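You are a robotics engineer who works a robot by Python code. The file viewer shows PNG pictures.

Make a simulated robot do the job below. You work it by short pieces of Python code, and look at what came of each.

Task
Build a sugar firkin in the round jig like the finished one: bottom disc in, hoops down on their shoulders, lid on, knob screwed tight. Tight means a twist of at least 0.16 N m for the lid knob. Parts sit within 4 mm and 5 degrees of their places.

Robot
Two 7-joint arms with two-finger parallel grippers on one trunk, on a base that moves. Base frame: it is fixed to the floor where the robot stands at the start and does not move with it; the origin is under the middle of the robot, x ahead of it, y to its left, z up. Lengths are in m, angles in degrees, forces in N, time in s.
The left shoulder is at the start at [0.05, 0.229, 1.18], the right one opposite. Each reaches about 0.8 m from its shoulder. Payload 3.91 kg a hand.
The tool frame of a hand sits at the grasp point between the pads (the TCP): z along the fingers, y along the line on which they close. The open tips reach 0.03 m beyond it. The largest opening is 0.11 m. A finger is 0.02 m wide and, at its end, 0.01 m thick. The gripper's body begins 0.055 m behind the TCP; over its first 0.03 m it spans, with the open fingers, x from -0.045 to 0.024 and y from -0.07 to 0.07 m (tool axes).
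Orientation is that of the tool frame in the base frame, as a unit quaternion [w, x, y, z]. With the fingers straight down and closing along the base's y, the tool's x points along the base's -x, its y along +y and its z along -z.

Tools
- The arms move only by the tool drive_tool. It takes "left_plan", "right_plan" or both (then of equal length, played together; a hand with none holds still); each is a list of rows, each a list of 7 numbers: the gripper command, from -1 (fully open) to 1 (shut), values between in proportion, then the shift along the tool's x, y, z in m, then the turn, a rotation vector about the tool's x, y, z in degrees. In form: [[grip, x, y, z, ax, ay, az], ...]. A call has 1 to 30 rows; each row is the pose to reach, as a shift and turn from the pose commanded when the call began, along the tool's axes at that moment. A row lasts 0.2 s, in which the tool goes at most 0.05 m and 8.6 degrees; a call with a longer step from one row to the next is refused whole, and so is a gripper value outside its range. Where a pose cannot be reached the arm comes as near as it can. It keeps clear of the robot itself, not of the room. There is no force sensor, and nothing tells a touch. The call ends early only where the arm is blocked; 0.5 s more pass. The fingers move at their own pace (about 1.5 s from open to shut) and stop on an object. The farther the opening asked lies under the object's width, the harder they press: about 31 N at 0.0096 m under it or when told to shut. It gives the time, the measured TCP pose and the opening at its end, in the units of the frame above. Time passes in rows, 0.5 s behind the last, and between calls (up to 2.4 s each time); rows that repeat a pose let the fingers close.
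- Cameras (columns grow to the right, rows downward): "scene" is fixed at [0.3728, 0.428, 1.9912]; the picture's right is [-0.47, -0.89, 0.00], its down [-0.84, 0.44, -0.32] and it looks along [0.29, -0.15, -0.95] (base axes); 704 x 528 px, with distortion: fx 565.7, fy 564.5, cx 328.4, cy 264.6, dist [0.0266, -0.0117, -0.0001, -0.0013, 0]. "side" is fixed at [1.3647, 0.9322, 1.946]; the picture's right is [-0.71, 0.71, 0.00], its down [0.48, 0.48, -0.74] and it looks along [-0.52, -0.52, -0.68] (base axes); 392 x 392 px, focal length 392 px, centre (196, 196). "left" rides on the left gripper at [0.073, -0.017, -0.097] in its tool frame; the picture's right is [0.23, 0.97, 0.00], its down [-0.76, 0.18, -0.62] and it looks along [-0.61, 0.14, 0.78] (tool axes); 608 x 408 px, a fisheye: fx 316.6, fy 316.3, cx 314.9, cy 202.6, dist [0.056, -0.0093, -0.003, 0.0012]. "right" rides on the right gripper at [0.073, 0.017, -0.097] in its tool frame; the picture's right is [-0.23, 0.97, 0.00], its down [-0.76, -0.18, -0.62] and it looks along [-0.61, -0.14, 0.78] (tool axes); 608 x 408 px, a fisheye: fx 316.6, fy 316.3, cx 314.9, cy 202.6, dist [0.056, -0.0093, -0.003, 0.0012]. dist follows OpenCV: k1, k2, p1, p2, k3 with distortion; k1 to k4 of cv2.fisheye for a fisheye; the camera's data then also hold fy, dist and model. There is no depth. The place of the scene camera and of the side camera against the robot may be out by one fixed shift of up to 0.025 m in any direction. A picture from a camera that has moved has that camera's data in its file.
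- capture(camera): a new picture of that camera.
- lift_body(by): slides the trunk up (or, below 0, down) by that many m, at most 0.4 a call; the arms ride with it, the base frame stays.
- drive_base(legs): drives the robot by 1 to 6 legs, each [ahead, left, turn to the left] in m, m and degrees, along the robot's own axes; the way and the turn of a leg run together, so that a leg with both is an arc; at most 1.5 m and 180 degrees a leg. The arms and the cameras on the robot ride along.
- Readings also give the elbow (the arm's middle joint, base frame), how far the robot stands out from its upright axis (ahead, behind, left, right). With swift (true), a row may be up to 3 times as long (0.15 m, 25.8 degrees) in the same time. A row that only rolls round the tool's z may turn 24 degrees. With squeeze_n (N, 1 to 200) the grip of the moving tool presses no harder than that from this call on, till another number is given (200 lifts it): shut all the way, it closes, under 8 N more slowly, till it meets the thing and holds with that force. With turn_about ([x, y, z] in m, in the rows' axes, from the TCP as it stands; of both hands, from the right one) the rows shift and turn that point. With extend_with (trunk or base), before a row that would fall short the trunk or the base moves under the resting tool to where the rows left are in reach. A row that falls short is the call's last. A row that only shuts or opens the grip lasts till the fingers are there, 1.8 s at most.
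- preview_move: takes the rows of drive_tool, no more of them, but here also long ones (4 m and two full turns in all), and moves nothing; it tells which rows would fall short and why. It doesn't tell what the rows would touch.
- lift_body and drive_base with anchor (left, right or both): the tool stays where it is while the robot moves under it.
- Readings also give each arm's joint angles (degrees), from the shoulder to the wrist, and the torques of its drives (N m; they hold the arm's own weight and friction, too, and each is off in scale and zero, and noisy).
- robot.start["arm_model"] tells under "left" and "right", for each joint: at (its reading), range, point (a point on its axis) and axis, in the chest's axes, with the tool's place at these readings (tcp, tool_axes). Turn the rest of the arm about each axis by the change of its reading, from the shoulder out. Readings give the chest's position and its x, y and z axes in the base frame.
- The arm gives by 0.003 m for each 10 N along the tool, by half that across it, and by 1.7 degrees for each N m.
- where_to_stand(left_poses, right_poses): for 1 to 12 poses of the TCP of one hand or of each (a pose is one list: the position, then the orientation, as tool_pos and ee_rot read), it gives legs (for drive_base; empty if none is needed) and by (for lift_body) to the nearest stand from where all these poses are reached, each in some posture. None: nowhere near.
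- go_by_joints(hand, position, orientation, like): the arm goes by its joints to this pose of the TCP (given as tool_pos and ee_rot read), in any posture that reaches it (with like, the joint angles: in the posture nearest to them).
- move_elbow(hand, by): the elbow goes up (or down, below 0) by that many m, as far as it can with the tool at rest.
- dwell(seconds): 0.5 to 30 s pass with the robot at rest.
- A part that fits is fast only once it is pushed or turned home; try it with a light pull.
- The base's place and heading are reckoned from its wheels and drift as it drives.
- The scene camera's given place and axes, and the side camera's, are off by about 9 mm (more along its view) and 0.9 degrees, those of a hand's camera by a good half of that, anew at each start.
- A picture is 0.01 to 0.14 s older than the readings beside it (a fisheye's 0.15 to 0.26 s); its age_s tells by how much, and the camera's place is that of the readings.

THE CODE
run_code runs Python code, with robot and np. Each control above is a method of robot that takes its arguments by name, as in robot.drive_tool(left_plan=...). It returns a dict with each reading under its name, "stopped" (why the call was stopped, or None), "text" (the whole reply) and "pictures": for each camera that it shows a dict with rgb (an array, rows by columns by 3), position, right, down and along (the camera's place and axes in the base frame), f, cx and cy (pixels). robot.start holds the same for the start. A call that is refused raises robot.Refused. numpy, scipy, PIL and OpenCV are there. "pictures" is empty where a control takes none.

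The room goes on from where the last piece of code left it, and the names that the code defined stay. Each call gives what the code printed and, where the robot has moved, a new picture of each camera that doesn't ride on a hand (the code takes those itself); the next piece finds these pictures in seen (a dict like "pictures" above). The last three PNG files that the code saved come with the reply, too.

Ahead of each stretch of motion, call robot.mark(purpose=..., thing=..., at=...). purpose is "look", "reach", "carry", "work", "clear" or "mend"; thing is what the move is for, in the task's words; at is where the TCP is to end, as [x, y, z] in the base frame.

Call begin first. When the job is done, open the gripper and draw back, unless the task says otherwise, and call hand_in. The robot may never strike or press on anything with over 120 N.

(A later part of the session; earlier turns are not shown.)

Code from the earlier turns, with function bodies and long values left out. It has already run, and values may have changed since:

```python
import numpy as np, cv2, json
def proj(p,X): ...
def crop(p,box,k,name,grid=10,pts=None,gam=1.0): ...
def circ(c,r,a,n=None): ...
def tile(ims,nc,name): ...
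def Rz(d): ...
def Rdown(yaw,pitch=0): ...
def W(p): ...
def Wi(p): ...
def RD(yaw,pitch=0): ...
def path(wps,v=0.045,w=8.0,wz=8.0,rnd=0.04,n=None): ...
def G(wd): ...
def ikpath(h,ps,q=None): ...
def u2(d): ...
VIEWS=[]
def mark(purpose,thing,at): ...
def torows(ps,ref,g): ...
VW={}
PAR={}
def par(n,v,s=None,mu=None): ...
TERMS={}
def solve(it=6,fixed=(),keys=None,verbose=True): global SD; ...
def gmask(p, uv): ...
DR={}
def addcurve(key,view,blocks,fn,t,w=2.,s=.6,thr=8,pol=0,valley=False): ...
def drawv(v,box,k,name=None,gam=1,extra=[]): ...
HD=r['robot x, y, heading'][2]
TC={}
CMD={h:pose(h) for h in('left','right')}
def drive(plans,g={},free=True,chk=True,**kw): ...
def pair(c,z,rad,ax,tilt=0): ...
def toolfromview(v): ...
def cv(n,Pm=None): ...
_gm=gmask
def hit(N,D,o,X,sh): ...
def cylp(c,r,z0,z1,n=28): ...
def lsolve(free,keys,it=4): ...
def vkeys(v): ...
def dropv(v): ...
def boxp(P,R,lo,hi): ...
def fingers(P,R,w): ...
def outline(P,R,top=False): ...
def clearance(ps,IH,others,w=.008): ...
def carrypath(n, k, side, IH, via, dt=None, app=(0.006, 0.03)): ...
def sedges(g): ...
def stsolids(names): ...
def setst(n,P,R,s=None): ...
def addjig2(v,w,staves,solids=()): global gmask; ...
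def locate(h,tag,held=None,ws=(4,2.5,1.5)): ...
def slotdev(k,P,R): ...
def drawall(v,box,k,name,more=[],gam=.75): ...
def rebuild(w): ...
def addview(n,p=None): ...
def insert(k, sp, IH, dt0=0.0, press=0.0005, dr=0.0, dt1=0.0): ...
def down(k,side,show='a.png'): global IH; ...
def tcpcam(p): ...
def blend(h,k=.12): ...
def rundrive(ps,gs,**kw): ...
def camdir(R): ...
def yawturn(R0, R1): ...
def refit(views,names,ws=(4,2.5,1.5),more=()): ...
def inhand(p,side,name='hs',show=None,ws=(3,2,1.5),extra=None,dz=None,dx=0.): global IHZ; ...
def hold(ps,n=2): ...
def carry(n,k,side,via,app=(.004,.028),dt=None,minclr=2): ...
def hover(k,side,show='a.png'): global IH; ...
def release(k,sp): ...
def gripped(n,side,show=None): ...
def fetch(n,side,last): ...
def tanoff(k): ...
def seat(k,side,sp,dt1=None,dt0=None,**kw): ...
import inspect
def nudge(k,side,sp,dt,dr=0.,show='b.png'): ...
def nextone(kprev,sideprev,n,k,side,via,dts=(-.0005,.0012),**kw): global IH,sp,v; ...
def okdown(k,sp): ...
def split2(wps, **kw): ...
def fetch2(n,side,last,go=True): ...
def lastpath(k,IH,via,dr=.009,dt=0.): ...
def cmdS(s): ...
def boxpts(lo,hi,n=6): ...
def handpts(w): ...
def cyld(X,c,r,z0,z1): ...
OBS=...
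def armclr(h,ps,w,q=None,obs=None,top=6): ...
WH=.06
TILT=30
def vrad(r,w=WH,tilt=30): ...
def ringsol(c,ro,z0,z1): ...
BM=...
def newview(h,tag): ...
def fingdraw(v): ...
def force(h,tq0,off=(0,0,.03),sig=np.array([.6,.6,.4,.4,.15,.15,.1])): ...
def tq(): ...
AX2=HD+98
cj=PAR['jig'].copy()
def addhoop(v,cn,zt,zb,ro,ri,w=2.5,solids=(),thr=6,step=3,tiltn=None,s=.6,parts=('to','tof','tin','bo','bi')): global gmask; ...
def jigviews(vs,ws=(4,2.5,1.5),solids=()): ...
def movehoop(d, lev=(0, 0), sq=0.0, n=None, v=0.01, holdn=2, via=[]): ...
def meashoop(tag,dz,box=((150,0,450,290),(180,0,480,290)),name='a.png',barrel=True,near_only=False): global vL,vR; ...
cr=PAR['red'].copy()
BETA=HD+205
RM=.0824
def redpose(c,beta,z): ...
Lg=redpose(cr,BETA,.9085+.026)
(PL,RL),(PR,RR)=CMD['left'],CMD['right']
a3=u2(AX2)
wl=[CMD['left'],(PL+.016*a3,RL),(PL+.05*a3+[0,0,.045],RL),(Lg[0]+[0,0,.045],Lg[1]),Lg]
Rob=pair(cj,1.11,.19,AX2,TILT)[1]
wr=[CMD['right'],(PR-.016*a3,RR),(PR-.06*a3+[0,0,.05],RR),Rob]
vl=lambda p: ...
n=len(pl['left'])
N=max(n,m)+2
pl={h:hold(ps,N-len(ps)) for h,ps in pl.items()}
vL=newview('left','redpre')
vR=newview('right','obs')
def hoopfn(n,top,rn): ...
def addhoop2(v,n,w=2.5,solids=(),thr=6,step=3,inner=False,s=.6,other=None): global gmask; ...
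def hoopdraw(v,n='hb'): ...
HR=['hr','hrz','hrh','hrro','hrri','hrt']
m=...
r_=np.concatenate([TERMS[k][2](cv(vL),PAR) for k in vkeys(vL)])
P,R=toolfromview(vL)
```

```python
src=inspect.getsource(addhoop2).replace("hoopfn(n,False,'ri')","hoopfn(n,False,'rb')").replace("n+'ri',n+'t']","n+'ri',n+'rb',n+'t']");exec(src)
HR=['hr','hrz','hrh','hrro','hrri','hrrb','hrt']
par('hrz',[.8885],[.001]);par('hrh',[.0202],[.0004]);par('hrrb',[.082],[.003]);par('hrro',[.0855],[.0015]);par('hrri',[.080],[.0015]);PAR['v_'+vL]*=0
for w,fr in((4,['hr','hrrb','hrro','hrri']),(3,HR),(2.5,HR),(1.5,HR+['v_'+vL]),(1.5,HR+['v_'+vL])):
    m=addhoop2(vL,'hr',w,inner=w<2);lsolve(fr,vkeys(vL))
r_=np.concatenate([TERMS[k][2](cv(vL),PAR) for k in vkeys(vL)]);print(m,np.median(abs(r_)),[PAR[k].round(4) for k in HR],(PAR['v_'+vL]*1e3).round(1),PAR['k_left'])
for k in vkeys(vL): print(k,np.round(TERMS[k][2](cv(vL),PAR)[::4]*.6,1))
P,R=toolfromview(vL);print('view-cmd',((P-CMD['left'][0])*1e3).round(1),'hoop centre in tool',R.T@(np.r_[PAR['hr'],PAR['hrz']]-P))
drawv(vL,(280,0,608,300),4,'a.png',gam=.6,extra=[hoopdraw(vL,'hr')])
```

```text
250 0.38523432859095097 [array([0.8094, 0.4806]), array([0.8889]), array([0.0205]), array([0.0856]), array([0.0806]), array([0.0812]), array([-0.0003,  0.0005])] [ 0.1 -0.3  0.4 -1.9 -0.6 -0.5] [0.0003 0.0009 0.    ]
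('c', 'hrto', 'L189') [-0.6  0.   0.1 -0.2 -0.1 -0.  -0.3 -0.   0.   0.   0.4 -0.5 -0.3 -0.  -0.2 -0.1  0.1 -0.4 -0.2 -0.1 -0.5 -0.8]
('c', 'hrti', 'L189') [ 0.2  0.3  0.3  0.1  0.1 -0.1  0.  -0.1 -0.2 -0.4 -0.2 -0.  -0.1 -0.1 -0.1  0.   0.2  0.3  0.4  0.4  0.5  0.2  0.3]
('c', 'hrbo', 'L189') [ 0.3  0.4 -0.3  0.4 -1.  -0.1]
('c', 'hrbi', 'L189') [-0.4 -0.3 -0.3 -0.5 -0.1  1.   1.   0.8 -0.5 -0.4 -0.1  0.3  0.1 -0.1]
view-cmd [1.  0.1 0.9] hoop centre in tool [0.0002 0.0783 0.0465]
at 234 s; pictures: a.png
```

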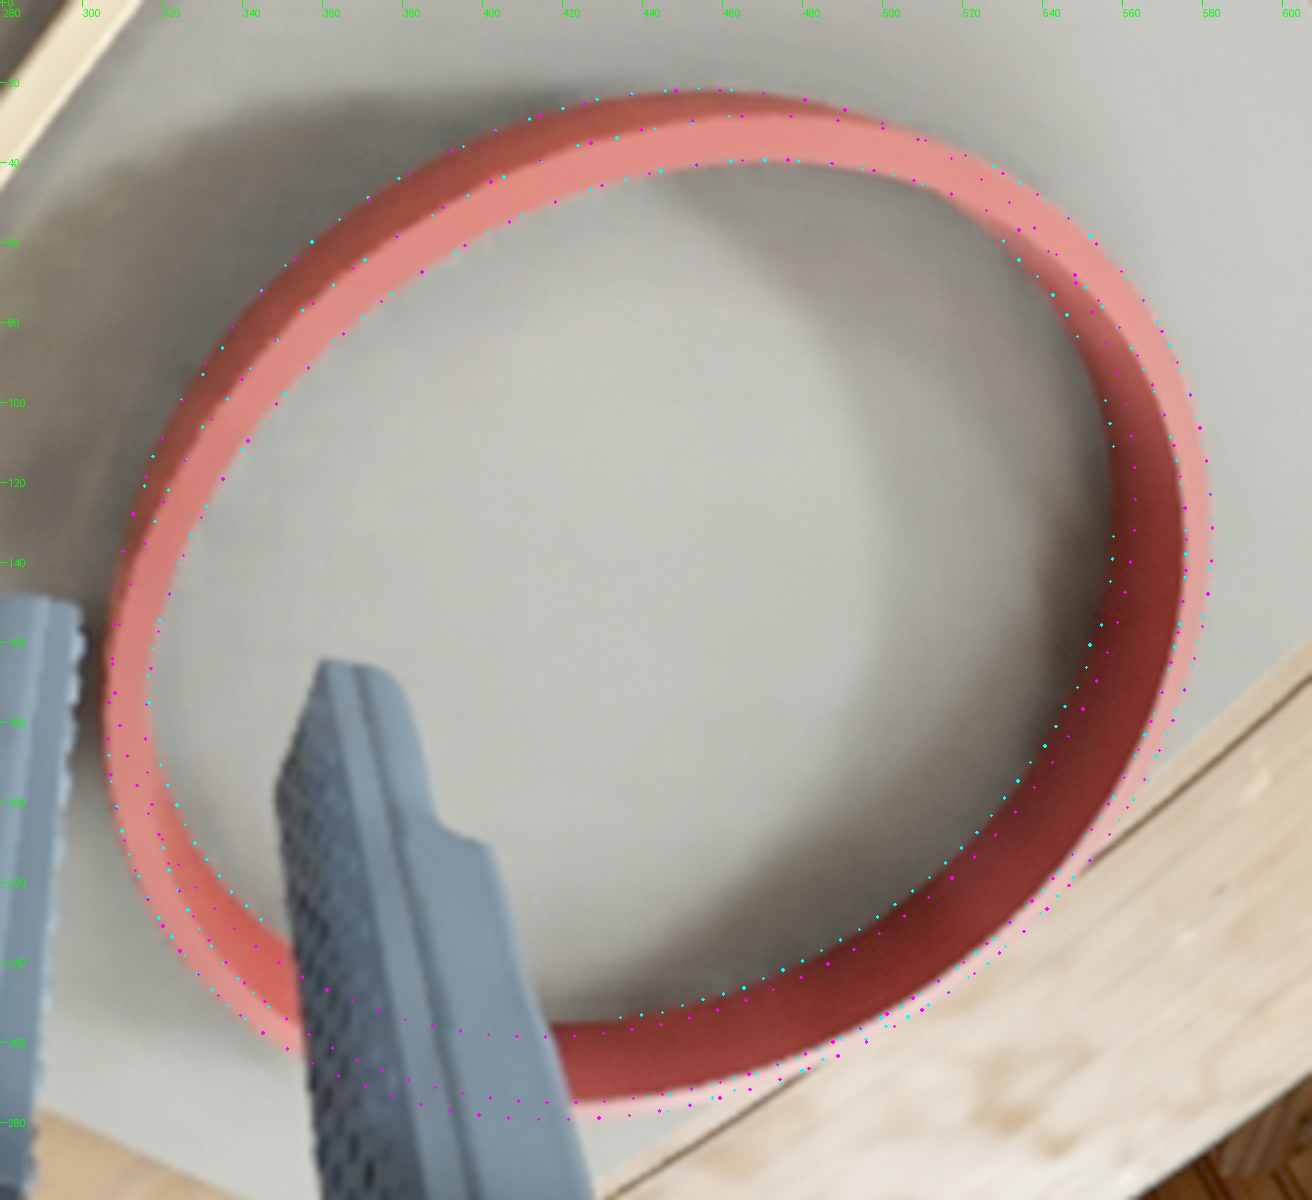

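```python
Pc,Rc_=CMD['left'];Pg=Pc+Rc_@[.0002,-.0045,.0263]
mark('reach','red hoop',Pg)
ps=path([CMD['left'],(Pc+Rc_@[.0002,-.0045,.010],Rc_),(Pg,Rc_)],v=.009,rnd=.005)
rundrive(ps+[ps[-1]]*2,[G(.026)]*(len(ps)+1)+[1],free=False)
def inhandhoop(v,c0,ws=(4,2.5,1.5),solids=(),fr=('hr','hrz','hrt')):
    P,R=toolfromview(v);C=P+R@c0
    par('hr',C[:2],[.003,.003]);par('hrz',[C[2]],[.003]);par('hrt',[0,0],[.05,.05])
    for w in ws: m=addhoop2(v,'hr',w,solids,inner=w<2);lsolve(list(fr),[k for k in vkeys(v) if k[1][:2]=='hr'])
    C=np.r_[PAR['hr'],PAR['hrz']];nrm=np.r_[-PAR['hrt'],1];r_=np.concatenate([TERMS[k][2](cv(v),PAR) for k in vkeys(v) if k[1][:2]=='hr'])
    print('  hoop pts',m,'med',np.median(abs(r_)).round(2),'in tool',(R.T@(C-P)).round(4),'normal in tool (deg)',np.degrees(R.T@nrm)[:2].round(2))
    return R.T@(C-P),R.T@nrm
vL=newview('left','redgrip');HC,HN=inhandhoop(vL,np.array([0,.0828,.020]))
drawv(vL,(280,0,608,310),3,'a.png',gam=.7,extra=[hoopdraw(vL,'hr')])
```

```text
t 235.8 left n6 stop None dP [-0.3  0.7  2.4] dR [ 0.17 -0.21 -0.03] w 0.0047 q [81, 47, -108, 65, 95, -65, -48] chest 1.2651
  hoop pts 185 med 0.3 in tool [-0.0004  0.0828  0.0198] normal in tool (deg) [-0.16  0.38]
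at 236 s; pictures: scene, side, a.png
```

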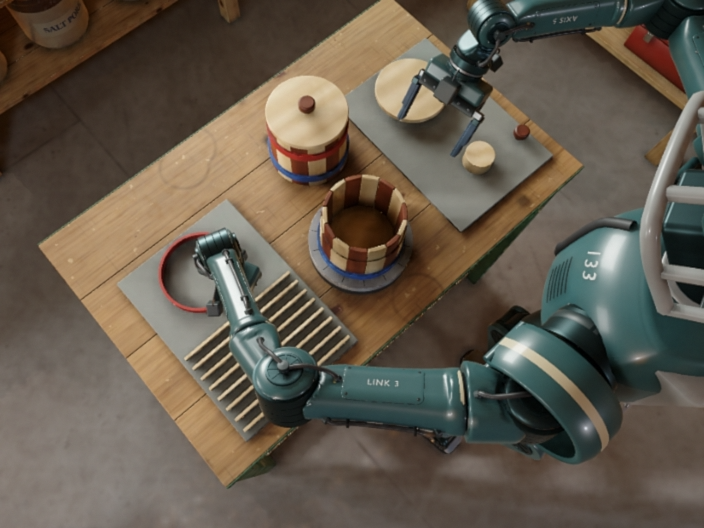

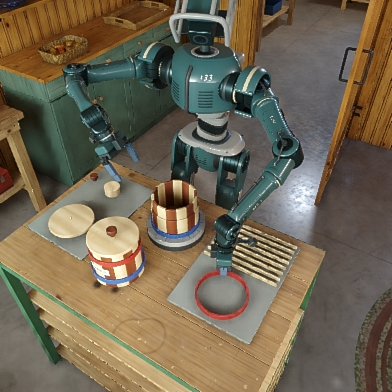

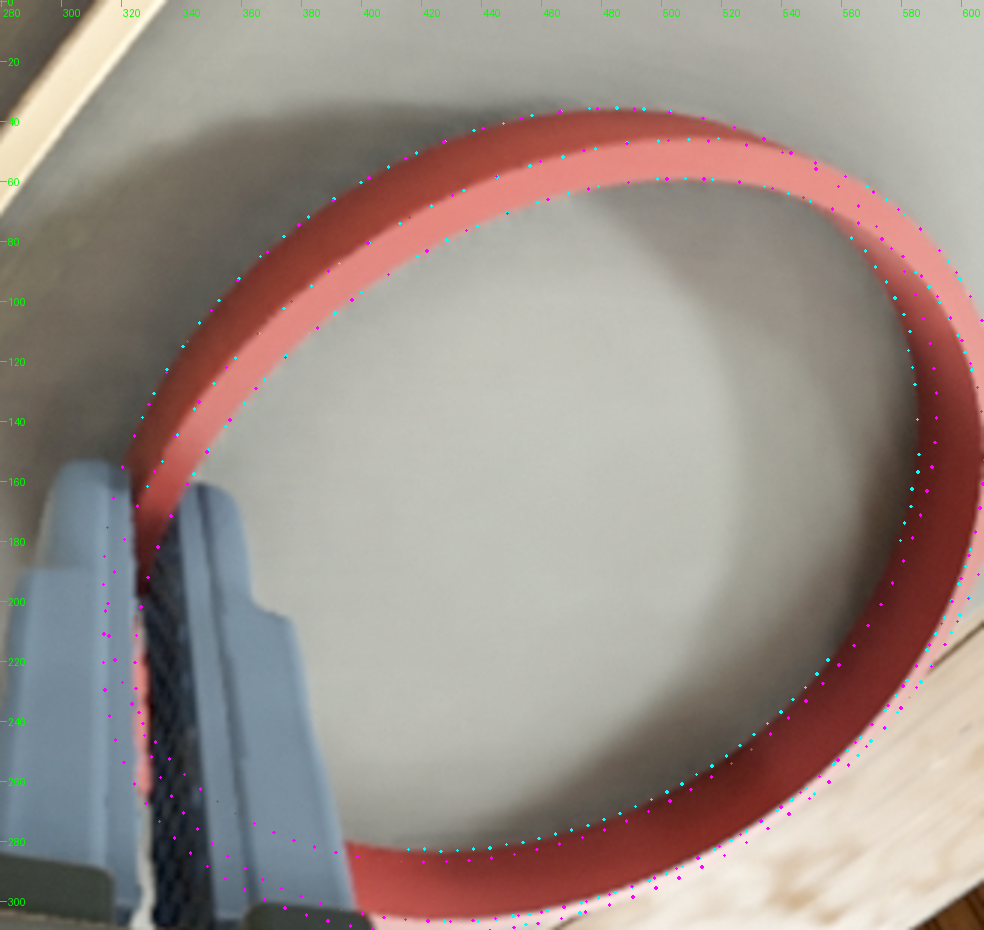

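```python
Pc,Rc_=CMD['left'];zc=1.037+.026+.0403
Pt=np.r_[cj,0]-Rc_@HC;Pt[2]=zc
wl=[CMD['left'],(Pc+[0,0,.085],Rc_),(np.r_[(Pc+.42*(Pt-Pc))[:2],zc+.006],Rc_),(Pt,Rc_)]
ps=path(wl,v=lambda p:.015 if p[2]<Pc[2]+.02 else .018 if np.linalg.norm(p-Pt)<.02 else .034,rnd=[.04,.05]);print(len(ps))
for p,r in ps:
    X=circ(p+r@HC-[0,0,.0205],.0856,np.arange(0,360,5));print(int(1e3*min(cyld(X,*OBS[o]).min() for o in('top','mid','fin','fknob'))),end=' ')
armclr('left',ps,.006)
mark('carry','red hoop',np.r_[Pt[:2],1.037+.032])
rundrive(hold(ps),1,free=False)
vL=newview('left','redhov');vR=newview('right','redhov')
tile([crop(VW[vL],(250,0,608,310),2.7,None,grid=20,gam=.7),crop(VW[vR],(190,0,490,300),2.8,None,grid=20,gam=.7)],2,'a.png')
HC,HN=inhandhoop(vL,HC,ws=(6,4,2.5,1.5))
```

```text
17
163 163 163 160 144 119 95 72 47 29 29 28 27 26 25 25 25   left [(('fing', 'top'), 35, 16), (('body', 'top'), 80, 6), (('fing', 'mid'), 81, 16), (('body', 'jig'), 102, 0), (('back', 'top'), 103, 5), (('body', 'mid'), 104, 0)] ikerr 0.1 q [ 105.   34. -101.  119.  100.  -82.   18.]
t 239.7 left n19 stop None dP [ 0.2 -2.3  0.7] dR [ 0.22 -0.11 -0.03] w 0.0047 q [106, 34, -101, 118, 101, -82, 18] chest 1.2643
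  hoop pts 195 med 0.33 in tool [-0.0005  0.0829  0.0201] normal in tool (deg) [-0.01  0.35]
at 240 s; pictures: scene, side, a.png
```

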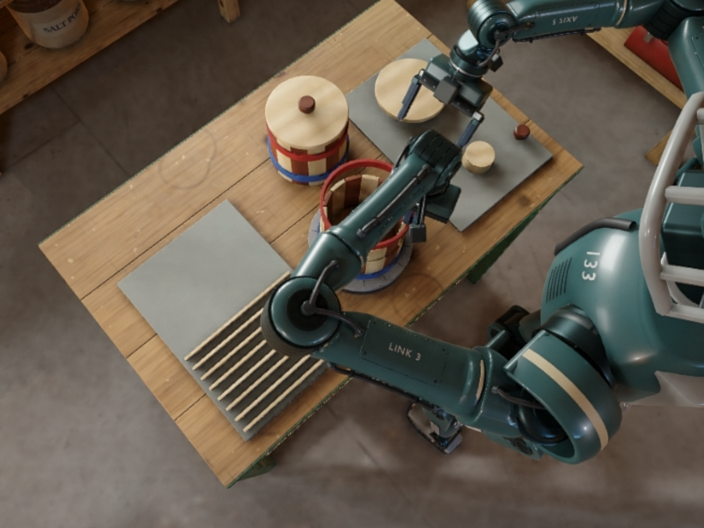

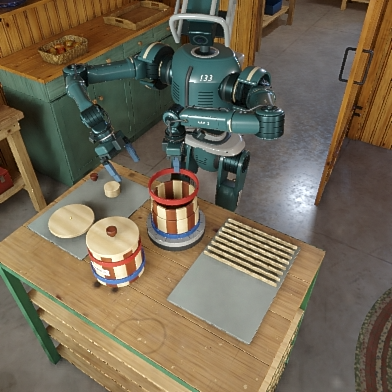

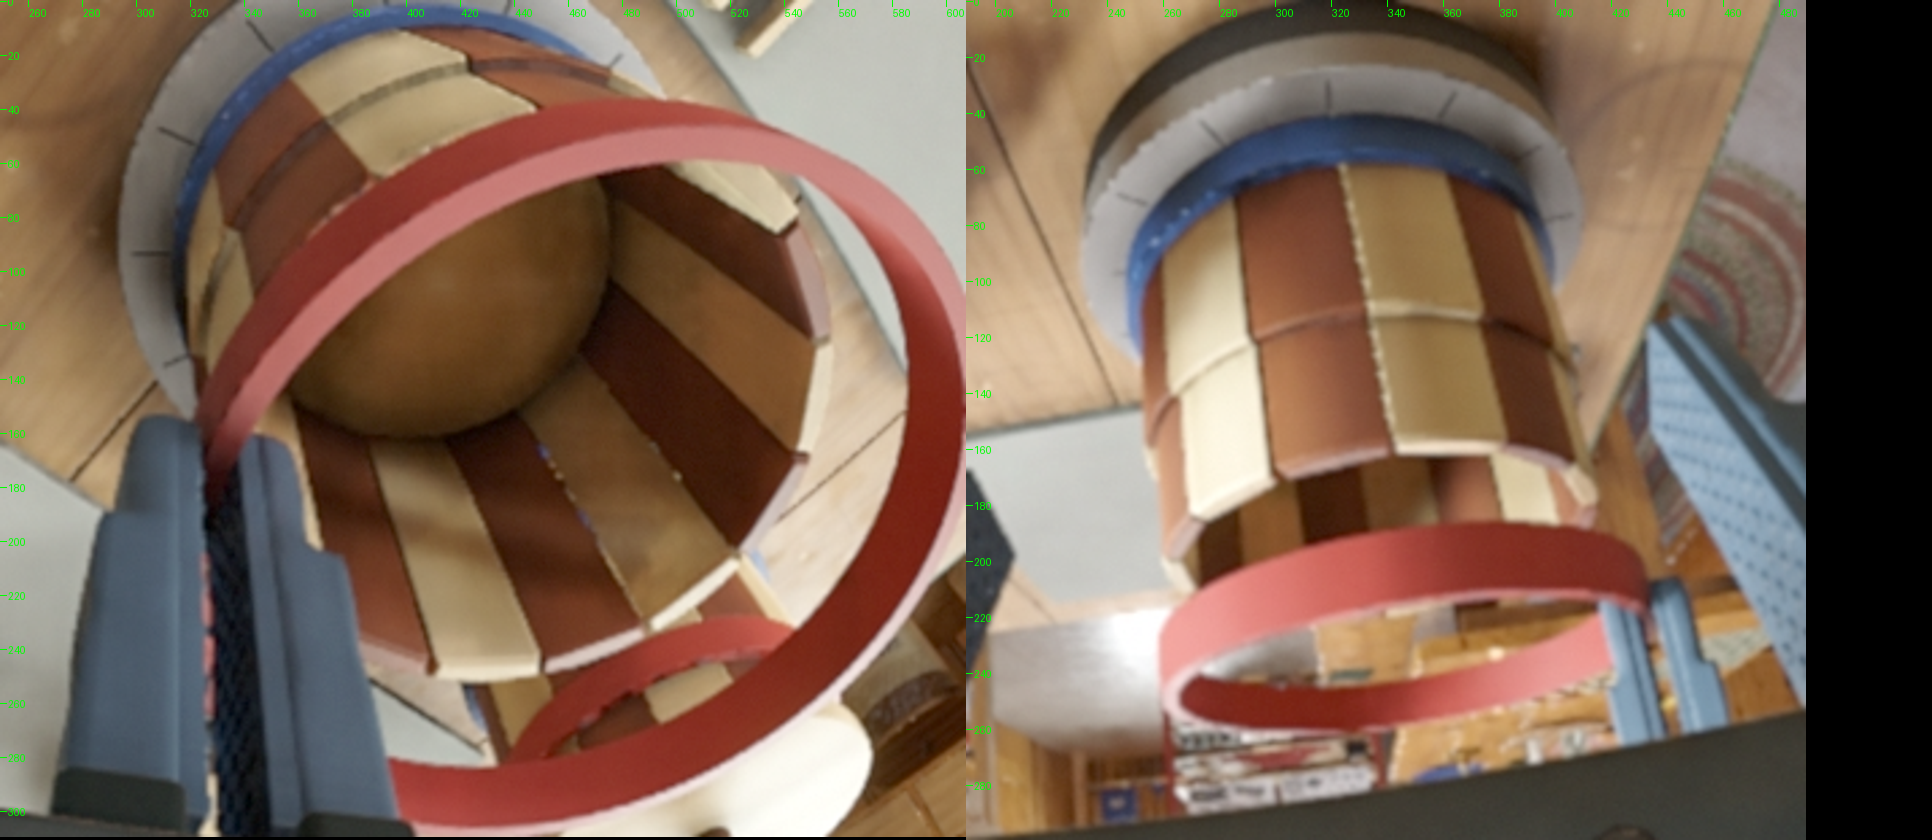

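```python
def ringsolids(n,m=16):
    c=PAR[n];z1=PAR[n+'z'][0];o=[]
    for a_ in np.arange(m)*360/m:
        o.append(boxp(np.r_[c,z1],Rz(a_),np.array([PAR[n+'ri'][0]-.004,-.019,-.023]),np.array([PAR[n+'ro'][0]+.003,.019,.002])))
    return o
def measred(vs,draw=True):
    bs=cylp(cj,.091,.905,.930)
    jigviews(vs,solids=ringsolids('hr')+[bs])
    HC0=HC
    P,R=toolfromview(vs[0]);C=P+R@HC;par('hr',C[:2],[.003,.003]);par('hrz',[C[2]],[.003]);par('hrt',[0,0],[.03,.03])
    par('hrh',[.0203],[.0003]);par('hrro',[.0854],[.0006]);par('hrri',[.0804],[.0006]);par('hrrb',[.0806],[.001])
    sol=[cylp(cj,.0795,.99,1.039)]
    for w in(4,2.5,1.5,1.2):
        m=[addhoop2(x,'hr',w,(sol+(fingers(P,R,.006) if x[0]=='R' else [])),inner=w<2) for x in vs];lsolve(HR+['v_'+x for x in vs],sum([vkeys(x) for x in vs],[]))
    print('  ',m,'off',((PAR['hr']-cj)*1e3).round(1),'bottom',(PAR['hrz']-PAR['hrh']).round(4),'tilt',np.degrees(PAR['hrt']).round(2),'r',PAR['hrro'].round(4),PAR['hrri'].round(4),PAR['hrrb'].round(4),'sd',(SD['hr']*1e3).round(2),[(PAR['v_'+x]*1e3).round(1) for x in vs])
    P,R=toolfromview(vs[0]);print('   view-cmd',((P-CMD['left'][0])*1e3).round(1))
measred([vL,vR])
# stave tops: silhouettes of the far inner wall top / outer chamfer
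t=np.arange(0,360,2.)
def tops(v): return [(proj(cv(v),circ([*cj,1.037],.0765,t)),(255,0,255)),(proj(cv(v),circ([*cj,1.037],.072,t)),(255,255,0)),(proj(cv(v),circ([*cj,1.0345],.0786,t)),(0,255,0))]
tile([drawv(vL,(290,0,608,310),3.2,gam=.7,extra=tops(vL)),drawv(vR,(230,10,450,280),3.7,gam=.7,extra=tops(vR)+[hoopdraw(vR,'hr')])],2,'a.png')
```

```text
L192 jig pts 41 v [ 0.2 -0.1 -0.2  0.5 -1.7  1.9]
   R193 jig pts 89 v [-0.3 -0.1  0.   0.4  0.9 -0.4]
   [188, 234] off [-1.2 -1.6] bottom [1.0643] tilt [-0.22 -0.15] r [0.085] [0.0799] [0.0798] sd [0.24 0.3 ] [array([ 0. , -1.3,  0.5, -1.5, -0.9,  1. ]), array([-0.6, -0.2, -0.6, -0.8,  1.2,  0.7])]
   view-cmd [-0.3 -1.4  0. ]
at 240 s; pictures: none, as the robot has not moved
```

```python
tile([drawv(vL,(290,0,608,310),3.2,gam=.7,extra=tops(vL)),drawv(vR,(230,10,450,280),3.7,gam=.7,extra=tops(vR)+[hoopdraw(vR,'hr')])],2,'c.png')
import os;print(os.getcwd())
```

```text
/workdir/runs/start0
at 240 s; pictures: none, as the robot has not moved
```

```python
tile([drawv(vL,(290,0,608,310),3.0,gam=.7,extra=tops(vL)),drawv(vR,(230,10,450,280),3.45,gam=.7,extra=tops(vR)+[hoopdraw(vR,'hr')])],2,'a.png')
```

```text
at 240 s; pictures: a.png
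```

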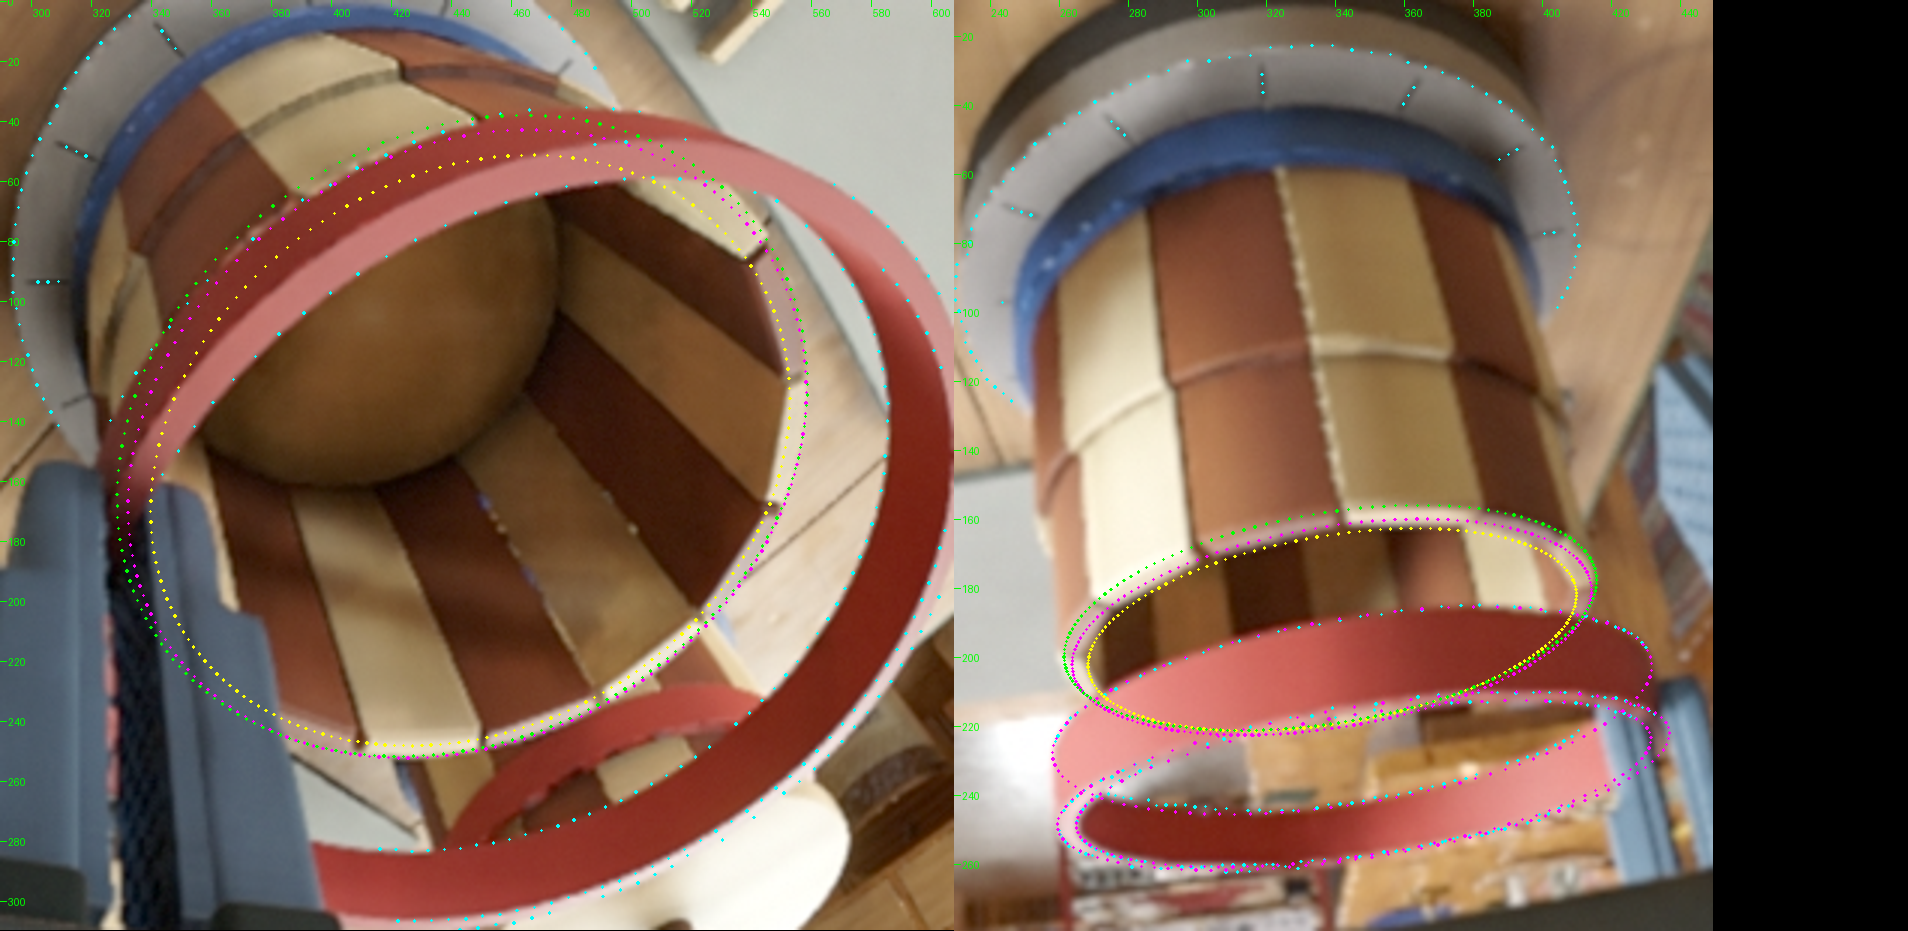

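```python
Pc,Rc_=CMD['left'];o=np.r_[cj-PAR['hr'],0];dz=1.0295-1.0643;T0=tq()
ps=path([CMD['left'],(Pc+o+[0,0,-.012],Rc_),(Pc+o+[0,0,dz],Rc_)],v=lambda p:.008 if p[2]>Pc[2]-.018 else .004,rnd=.004)
rundrive(hold(ps,1),1,free=False);print(force('left',T0['left'])[0].round(1))
vL=newview('left','redon');vR=newview('right','redon');PAR['hrz']=PAR['hrz']+dz;PAR['hr']=cj.copy()
measred([vL,vR])
tile([drawv(vL,(290,0,608,310),2.9,gam=.7),drawv(vR,(230,10,450,280),3.35,gam=.7)],2,'a.png')
```

```text
t 242.0 left n10 stop None dP [ 0.3 -0.8 -0.6] dR [ 0.22 -0.11 -0.03] w 0.0047 q [102, 34, -104, 118, 95, -79, 18] chest 1.2643
[-0.5 -0.1  1.2]
   L194 jig pts 34 v [-0.2  0.3  0.3 -0.5 -1.3  1.1]
   R195 jig pts 89 v [-0.5 -0.1  0.1  0.6  1.2 -0.7]
   [98, 196] off [ 0.8 -0.7] bottom [1.0289] tilt [-0.92 -0.94] r [0.0854] [0.0802] [0.0806] sd [0.21 0.27] [array([-1.9, -0.1,  0.3, -1.8,  4. ,  5.7]), array([-1.6,  1. ,  0.3,  3.6,  2.8,  2.7])]
   view-cmd [-0.1 -2.3 -0.6]
at 242 s; pictures: scene, side, a.png
```

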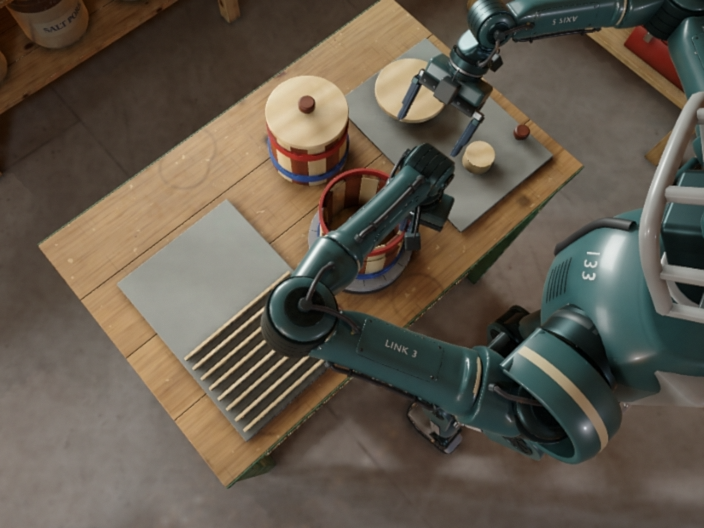

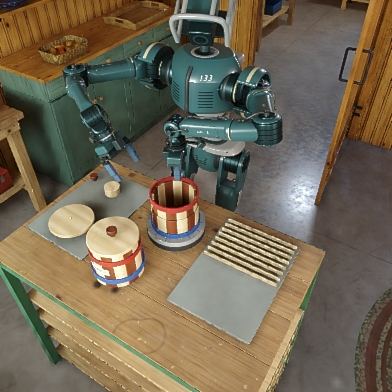

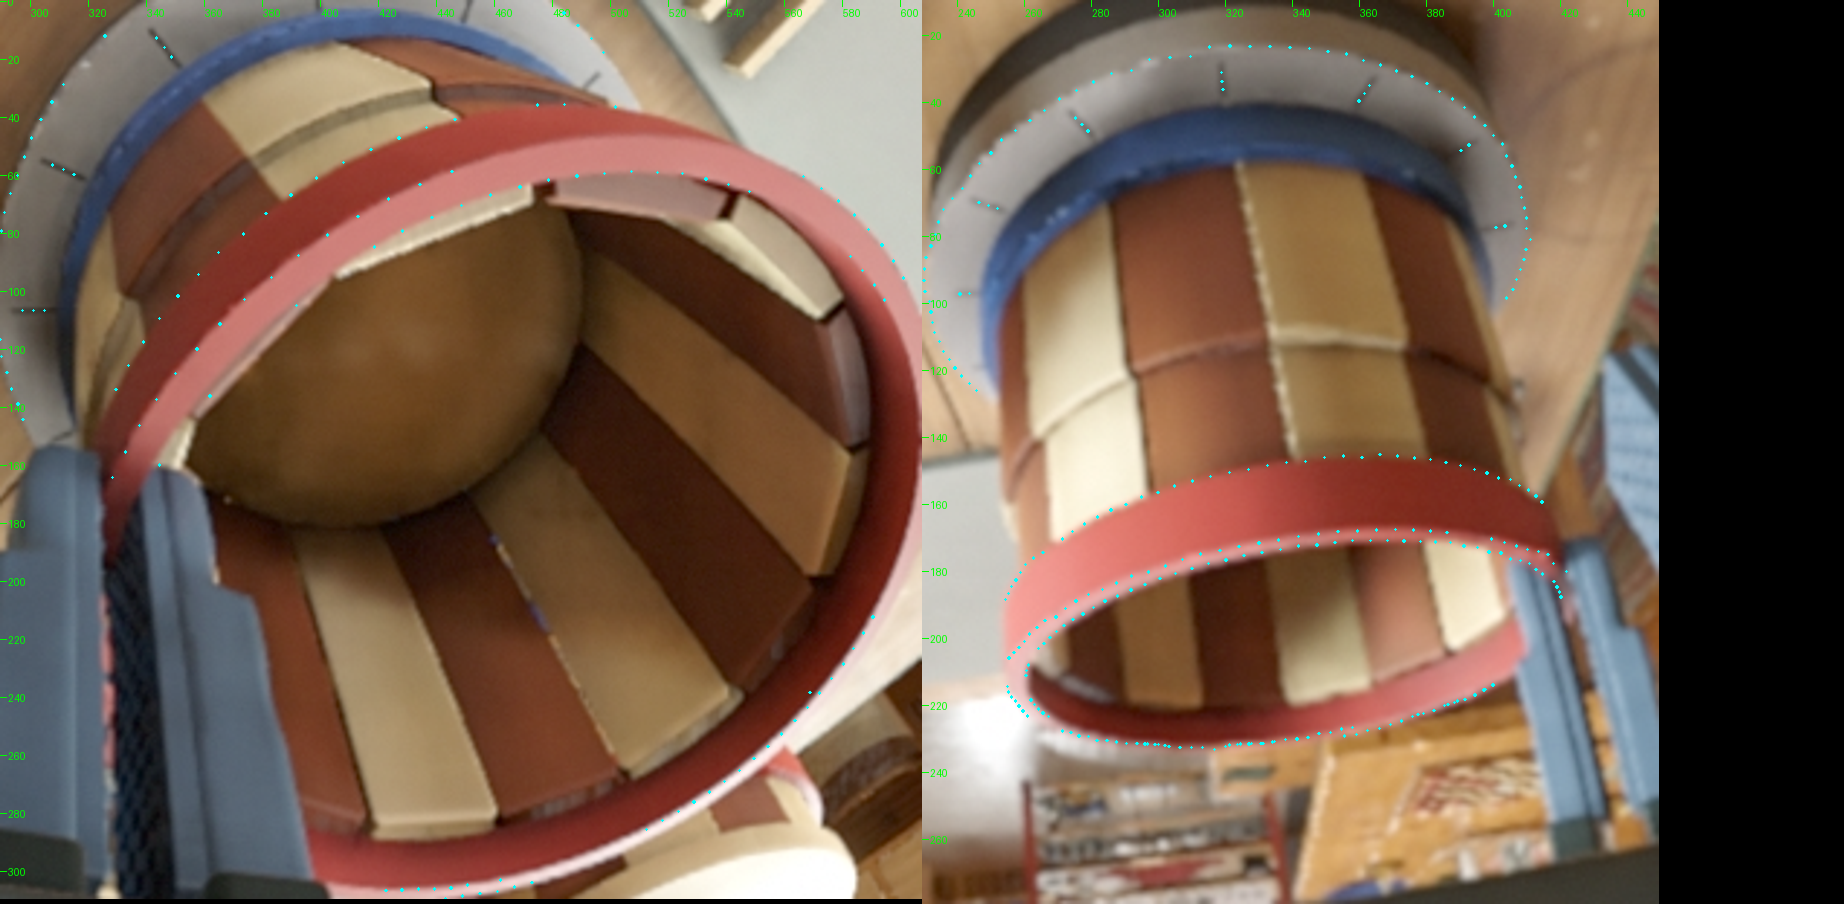

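```python
mark('clear','red hoop',CMD['left'][0])
rundrive([CMD['left']],G(.02),chk=False,free=False)
vL=newview('left','reddown');vR=newview('right','reddown')
tile([drawv(vL,(290,0,608,310),2.9,gam=.7),drawv(vR,(230,10,450,280),3.35,gam=.7)],2,'a.png')
```

```text
t 242.6 left n1 stop None dP [ 0.3 -0.7 -0.5] dR [ 0.22 -0.11 -0.03] w 0.0197 q [102, 34, -104, 118, 95, -79, 18] chest 1.2643
at 243 s; pictures: scene, side, a.png
```

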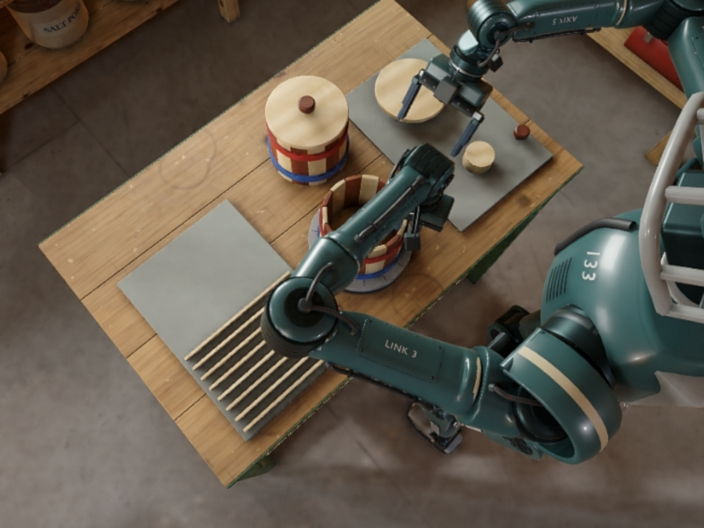

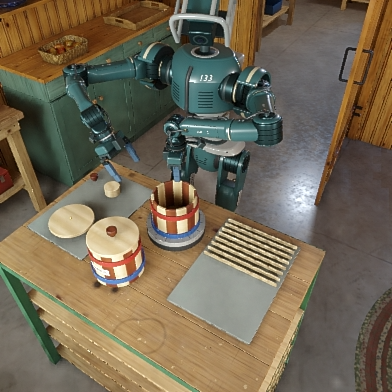

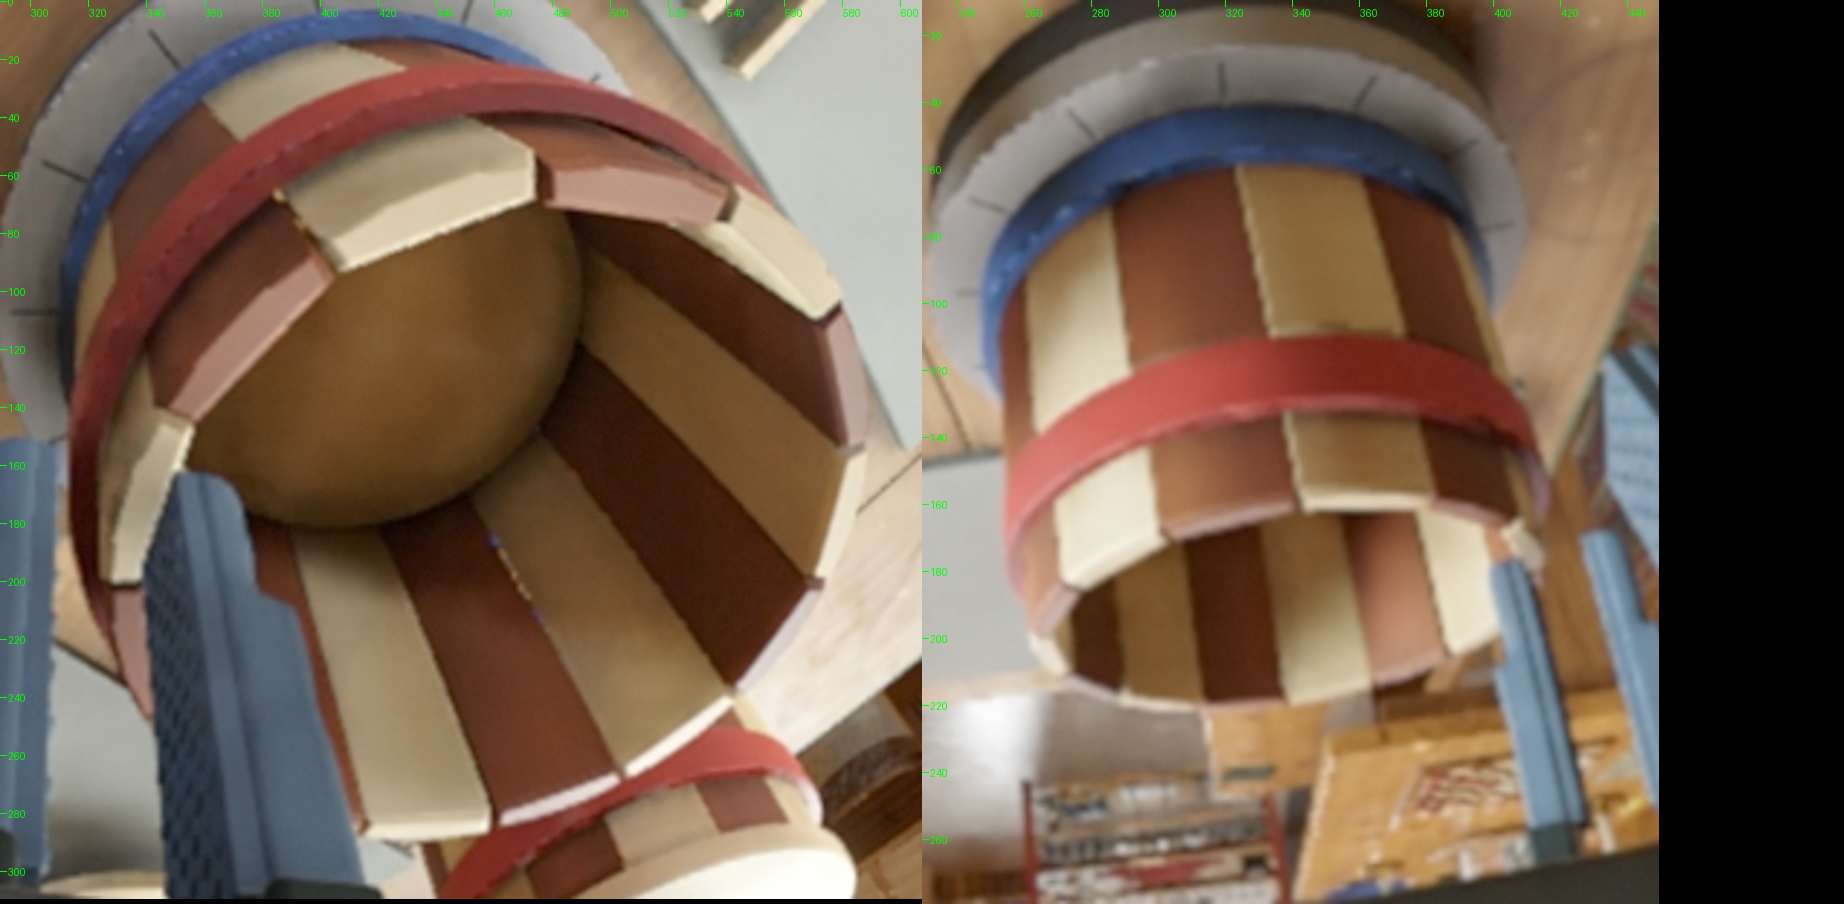

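```python
vL=newview('left','reddown');vR=newview('right','reddown')
par('hr',cj,[.002,.002]);par('hrz',[1.012],[.003]);par('hrt',[0,0],[.03,.03]);par('hrh',[.0203],[.0002]);par('hrro',[.0852],[.0003]);par('hrri',[.0801],[.0003]);par('hrrb',[.0801],[.0003])
par('hb',cj,[.002,.002]);par('hbz',[.928],[.003]);par('hbt',[0,0],[.03,.03]);par('hbh',[.0203],[.0002]);par('hbro',[.0889],[.0003]);par('hbri',[.084],[.0003]);par('hbrb',[.084],[.0003])
jigviews([vL,vR],solids=[cylp(cj,.091,.905,.930),cylp(cj,.087,.99,1.013)])
sol=[cylp(cj,.0795,.99,1.039),cylp(cj,.0838,.9,.992)]
for w in(3,2,1.5):
    m=[addhoop2(x,'hr',w,sol) for x in(vL,vR)]+[addhoop2(x,'hb',w,sol+[cylp(cj,.087,.99,1.013)]) for x in(vL,vR)]
    lsolve(['hr','hrz','hrt','hb','hbz','hbt'],vkeys(vL)+vkeys(vR))
print(m)
for n in('hr','hb'): print(n,((PAR[n]-cj)*1e3).round(1),(PAR[n+'z']-PAR[n+'h']).round(4),np.degrees(PAR[n+'t']).round(2))
tile([drawv(vL,(290,0,608,310),2.9,gam=.7,extra=[hoopdraw(vL,'hr')]),drawv(vR,(230,10,450,280),3.35,gam=.7,extra=[hoopdraw(vR,'hr'),hoopdraw(vR,'hb')])],2,'a.png')
pv=[p for p in VIEWS if p['tag'] in('bluepre','bluesq') and p['cam']=='left'][0]
tile([crop(pv,(320,265,440,315),8,None,gam=.8),crop(seen['scene'],(370,50,455,130),6,None)],2,'b.png')
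```

```text
L198 jig pts 35 v [-0.2 -0.1  0.3  0.1 -1.   1.1]
   R199 jig pts 89 v [-0.6 -0.   0.1  0.4  1.1 -0.7]
[37, 42, 23, 48]
hr [-0.3  0.3] [0.9905] [-0.2  -1.36]
hb [-0.5 -0.3] [0.9067] [-0.61  1.11]
at 243 s; pictures: a.png, b.png
```

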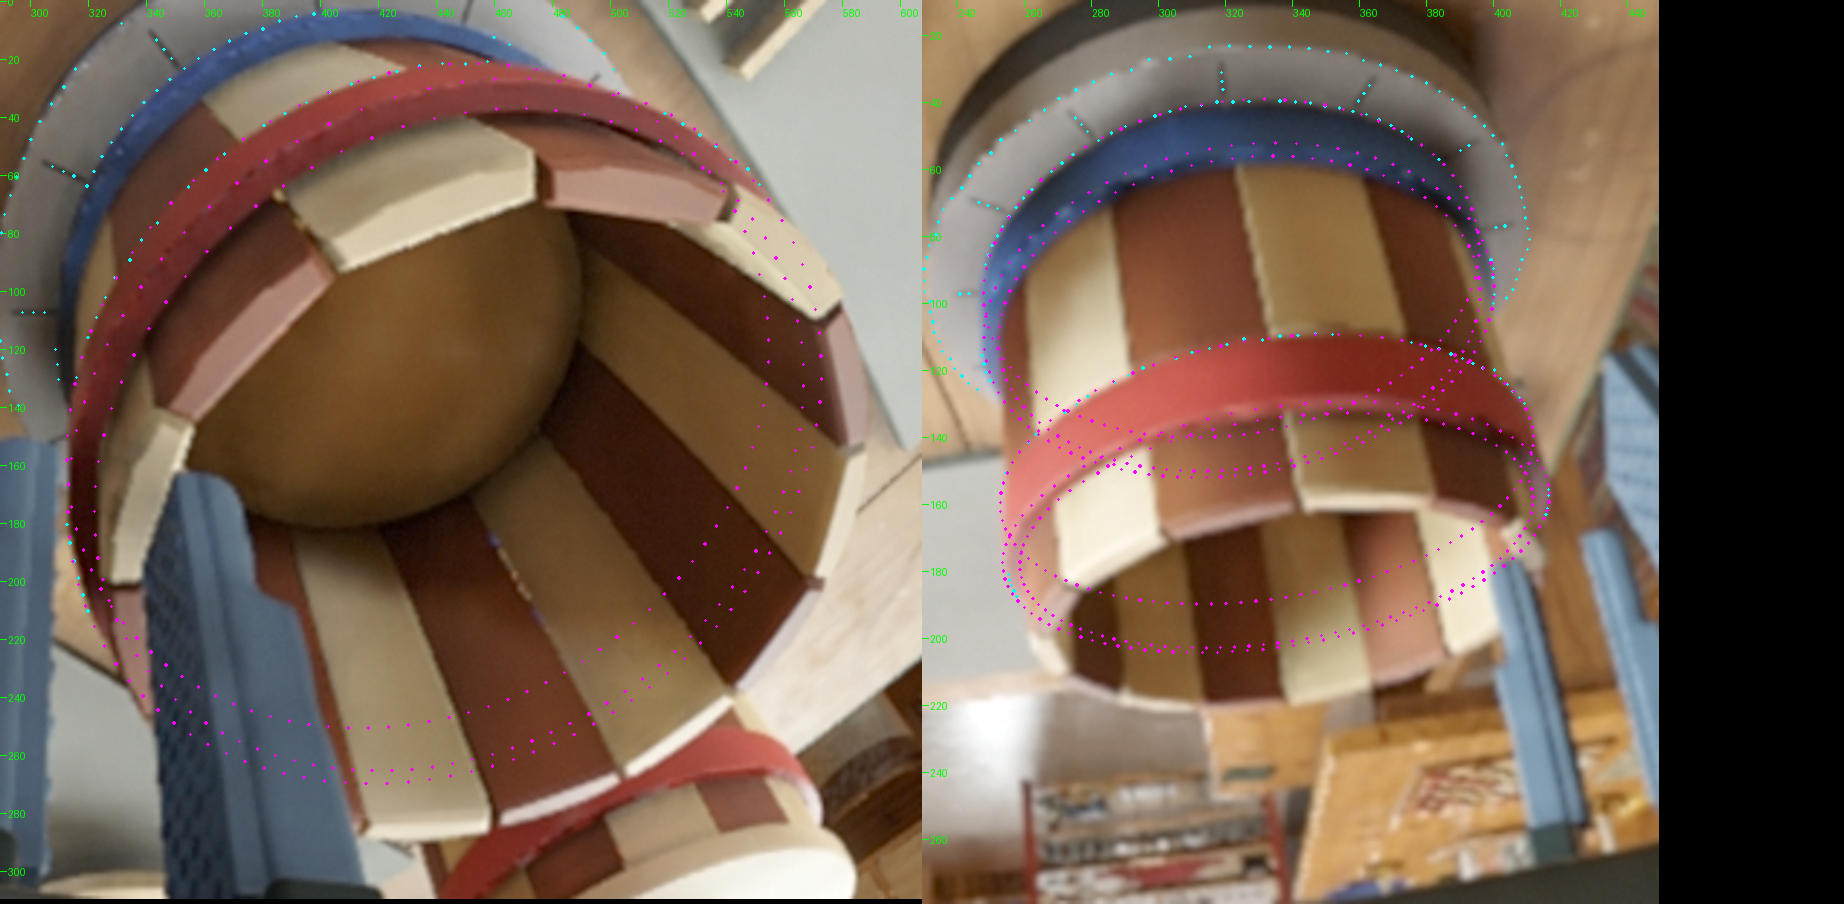

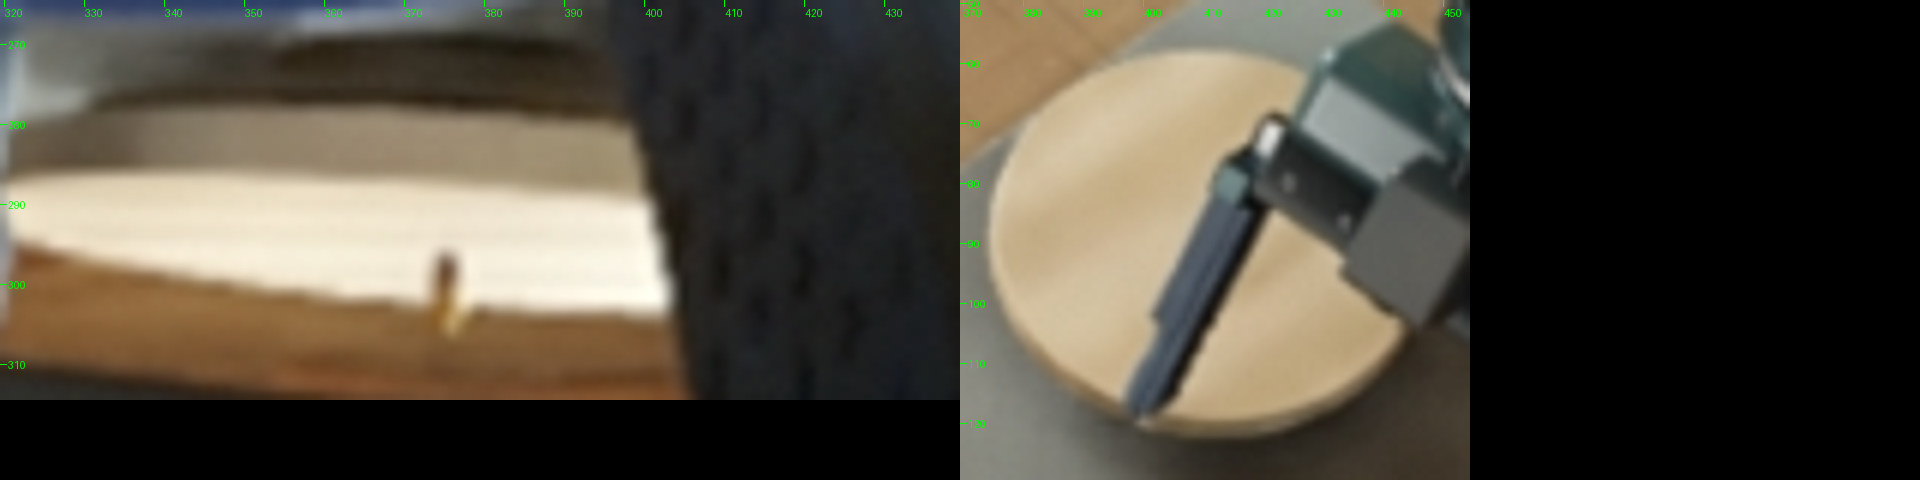

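```python
OBS['red']=(PAR['jig'],.0857,.99,1.012)
BL=HD+115;TL=55
def leftpress(rt,zt,b=BL,tl=TL):
    # rt,zt: radius and height of the fingertips' lower edge
    R=Rdown(b+180,tl);return np.r_[cj,zt]+rt*u2(b)-R@[.0095,0,.030],R
Lw=leftpress(.125,1.04)
(PL,RL),(PR,RR)=CMD['left'],CMD['right']
wl=[CMD['left'],(PL+[0,0,.03],RL),(np.r_[W([.345,.21,0])[:2],1.10],Rdown(BL+180,30)),Lw]
cl=PAR['lid'].copy();LP=-13;RLID=RD(180-8,LP)
def studpose(c,ztop,R=RLID,up=0.):
    # stud on the fingers' centre line, lowest fingertip corner 1.5 mm over the lid
    tip=np.r_[c,ztop+.0015+.0095*abs(np.sin(np.radians(LP)))+up];return tip+[0,0,.004]-R@[0,0,.026],R
Rg=studpose(cl,.9002,up=.022)
wr=[CMD['right'],(Rg[0]+[0,0,.07],Rg[1]),Rg]
pr_=path(wr,v=lambda p:.016 if np.linalg.norm(p-Rg[0])<.025 else .04,rnd=.05);N=len(pr_)
pl_=path(wl,v=.03,rnd=[.015,.05]);print(N,len(pl_));N=max(N,len(pl_))
pl={'left':path(wl,v=.03,rnd=[.015,.05],n=N),'right':path(wr,v=lambda p:.016 if np.linalg.norm(p-Rg[0])<.025 else .04,rnd=.05,n=N)}
armclr('left',pl['left'][2:],.06);armclr('right',pl['right'],.06)
print([round(float(p[2]),3) for p,r in pl['left']])
print(robot.preview_move(left_plan=torows(pl['left'],CMD['left'],0),right_plan=torows(pl['right'],CMD['right'],0))['text'])
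print(ikpath('right',pl['right']+[studpose(cl,.9002)])[-1].round(0))
```

```text
15 11
  left [(('fing', 'top'), 29, 4), (('fing', 'red'), 49, 10), (('fing', 'mid'), 64, 11), (('body', 'top'), 109, 3), (('fing', 'blue'), 117, 12), (('cam', 'top'), 128, 2)] ikerr 0.1 q [  89.   91. -108.  123.  130.  -35.  -64.]
  right [(('fing', 'lid'), 11, 14), (('fing', 'mat'), 55, 14), (('body', 'lid'), 86, 14), (('fing', 'fin'), 102, 5), (('fing', 'top'), 105, 0), (('body', 'fin'), 111, 13)] ikerr 0.1 q [  83.   25. -103.   57.  -96.   64.   44.]
[1.074, 1.085, 1.098, 1.099, 1.099, 1.099, 1.099, 1.097, 1.094, 1.09, 1.084, 1.078, 1.071, 1.067, 1.065]
every row is in reach
[  81.   23. -104.   55.  -96.   61.   44.    0.]
at 243 s; pictures: scene, side
```

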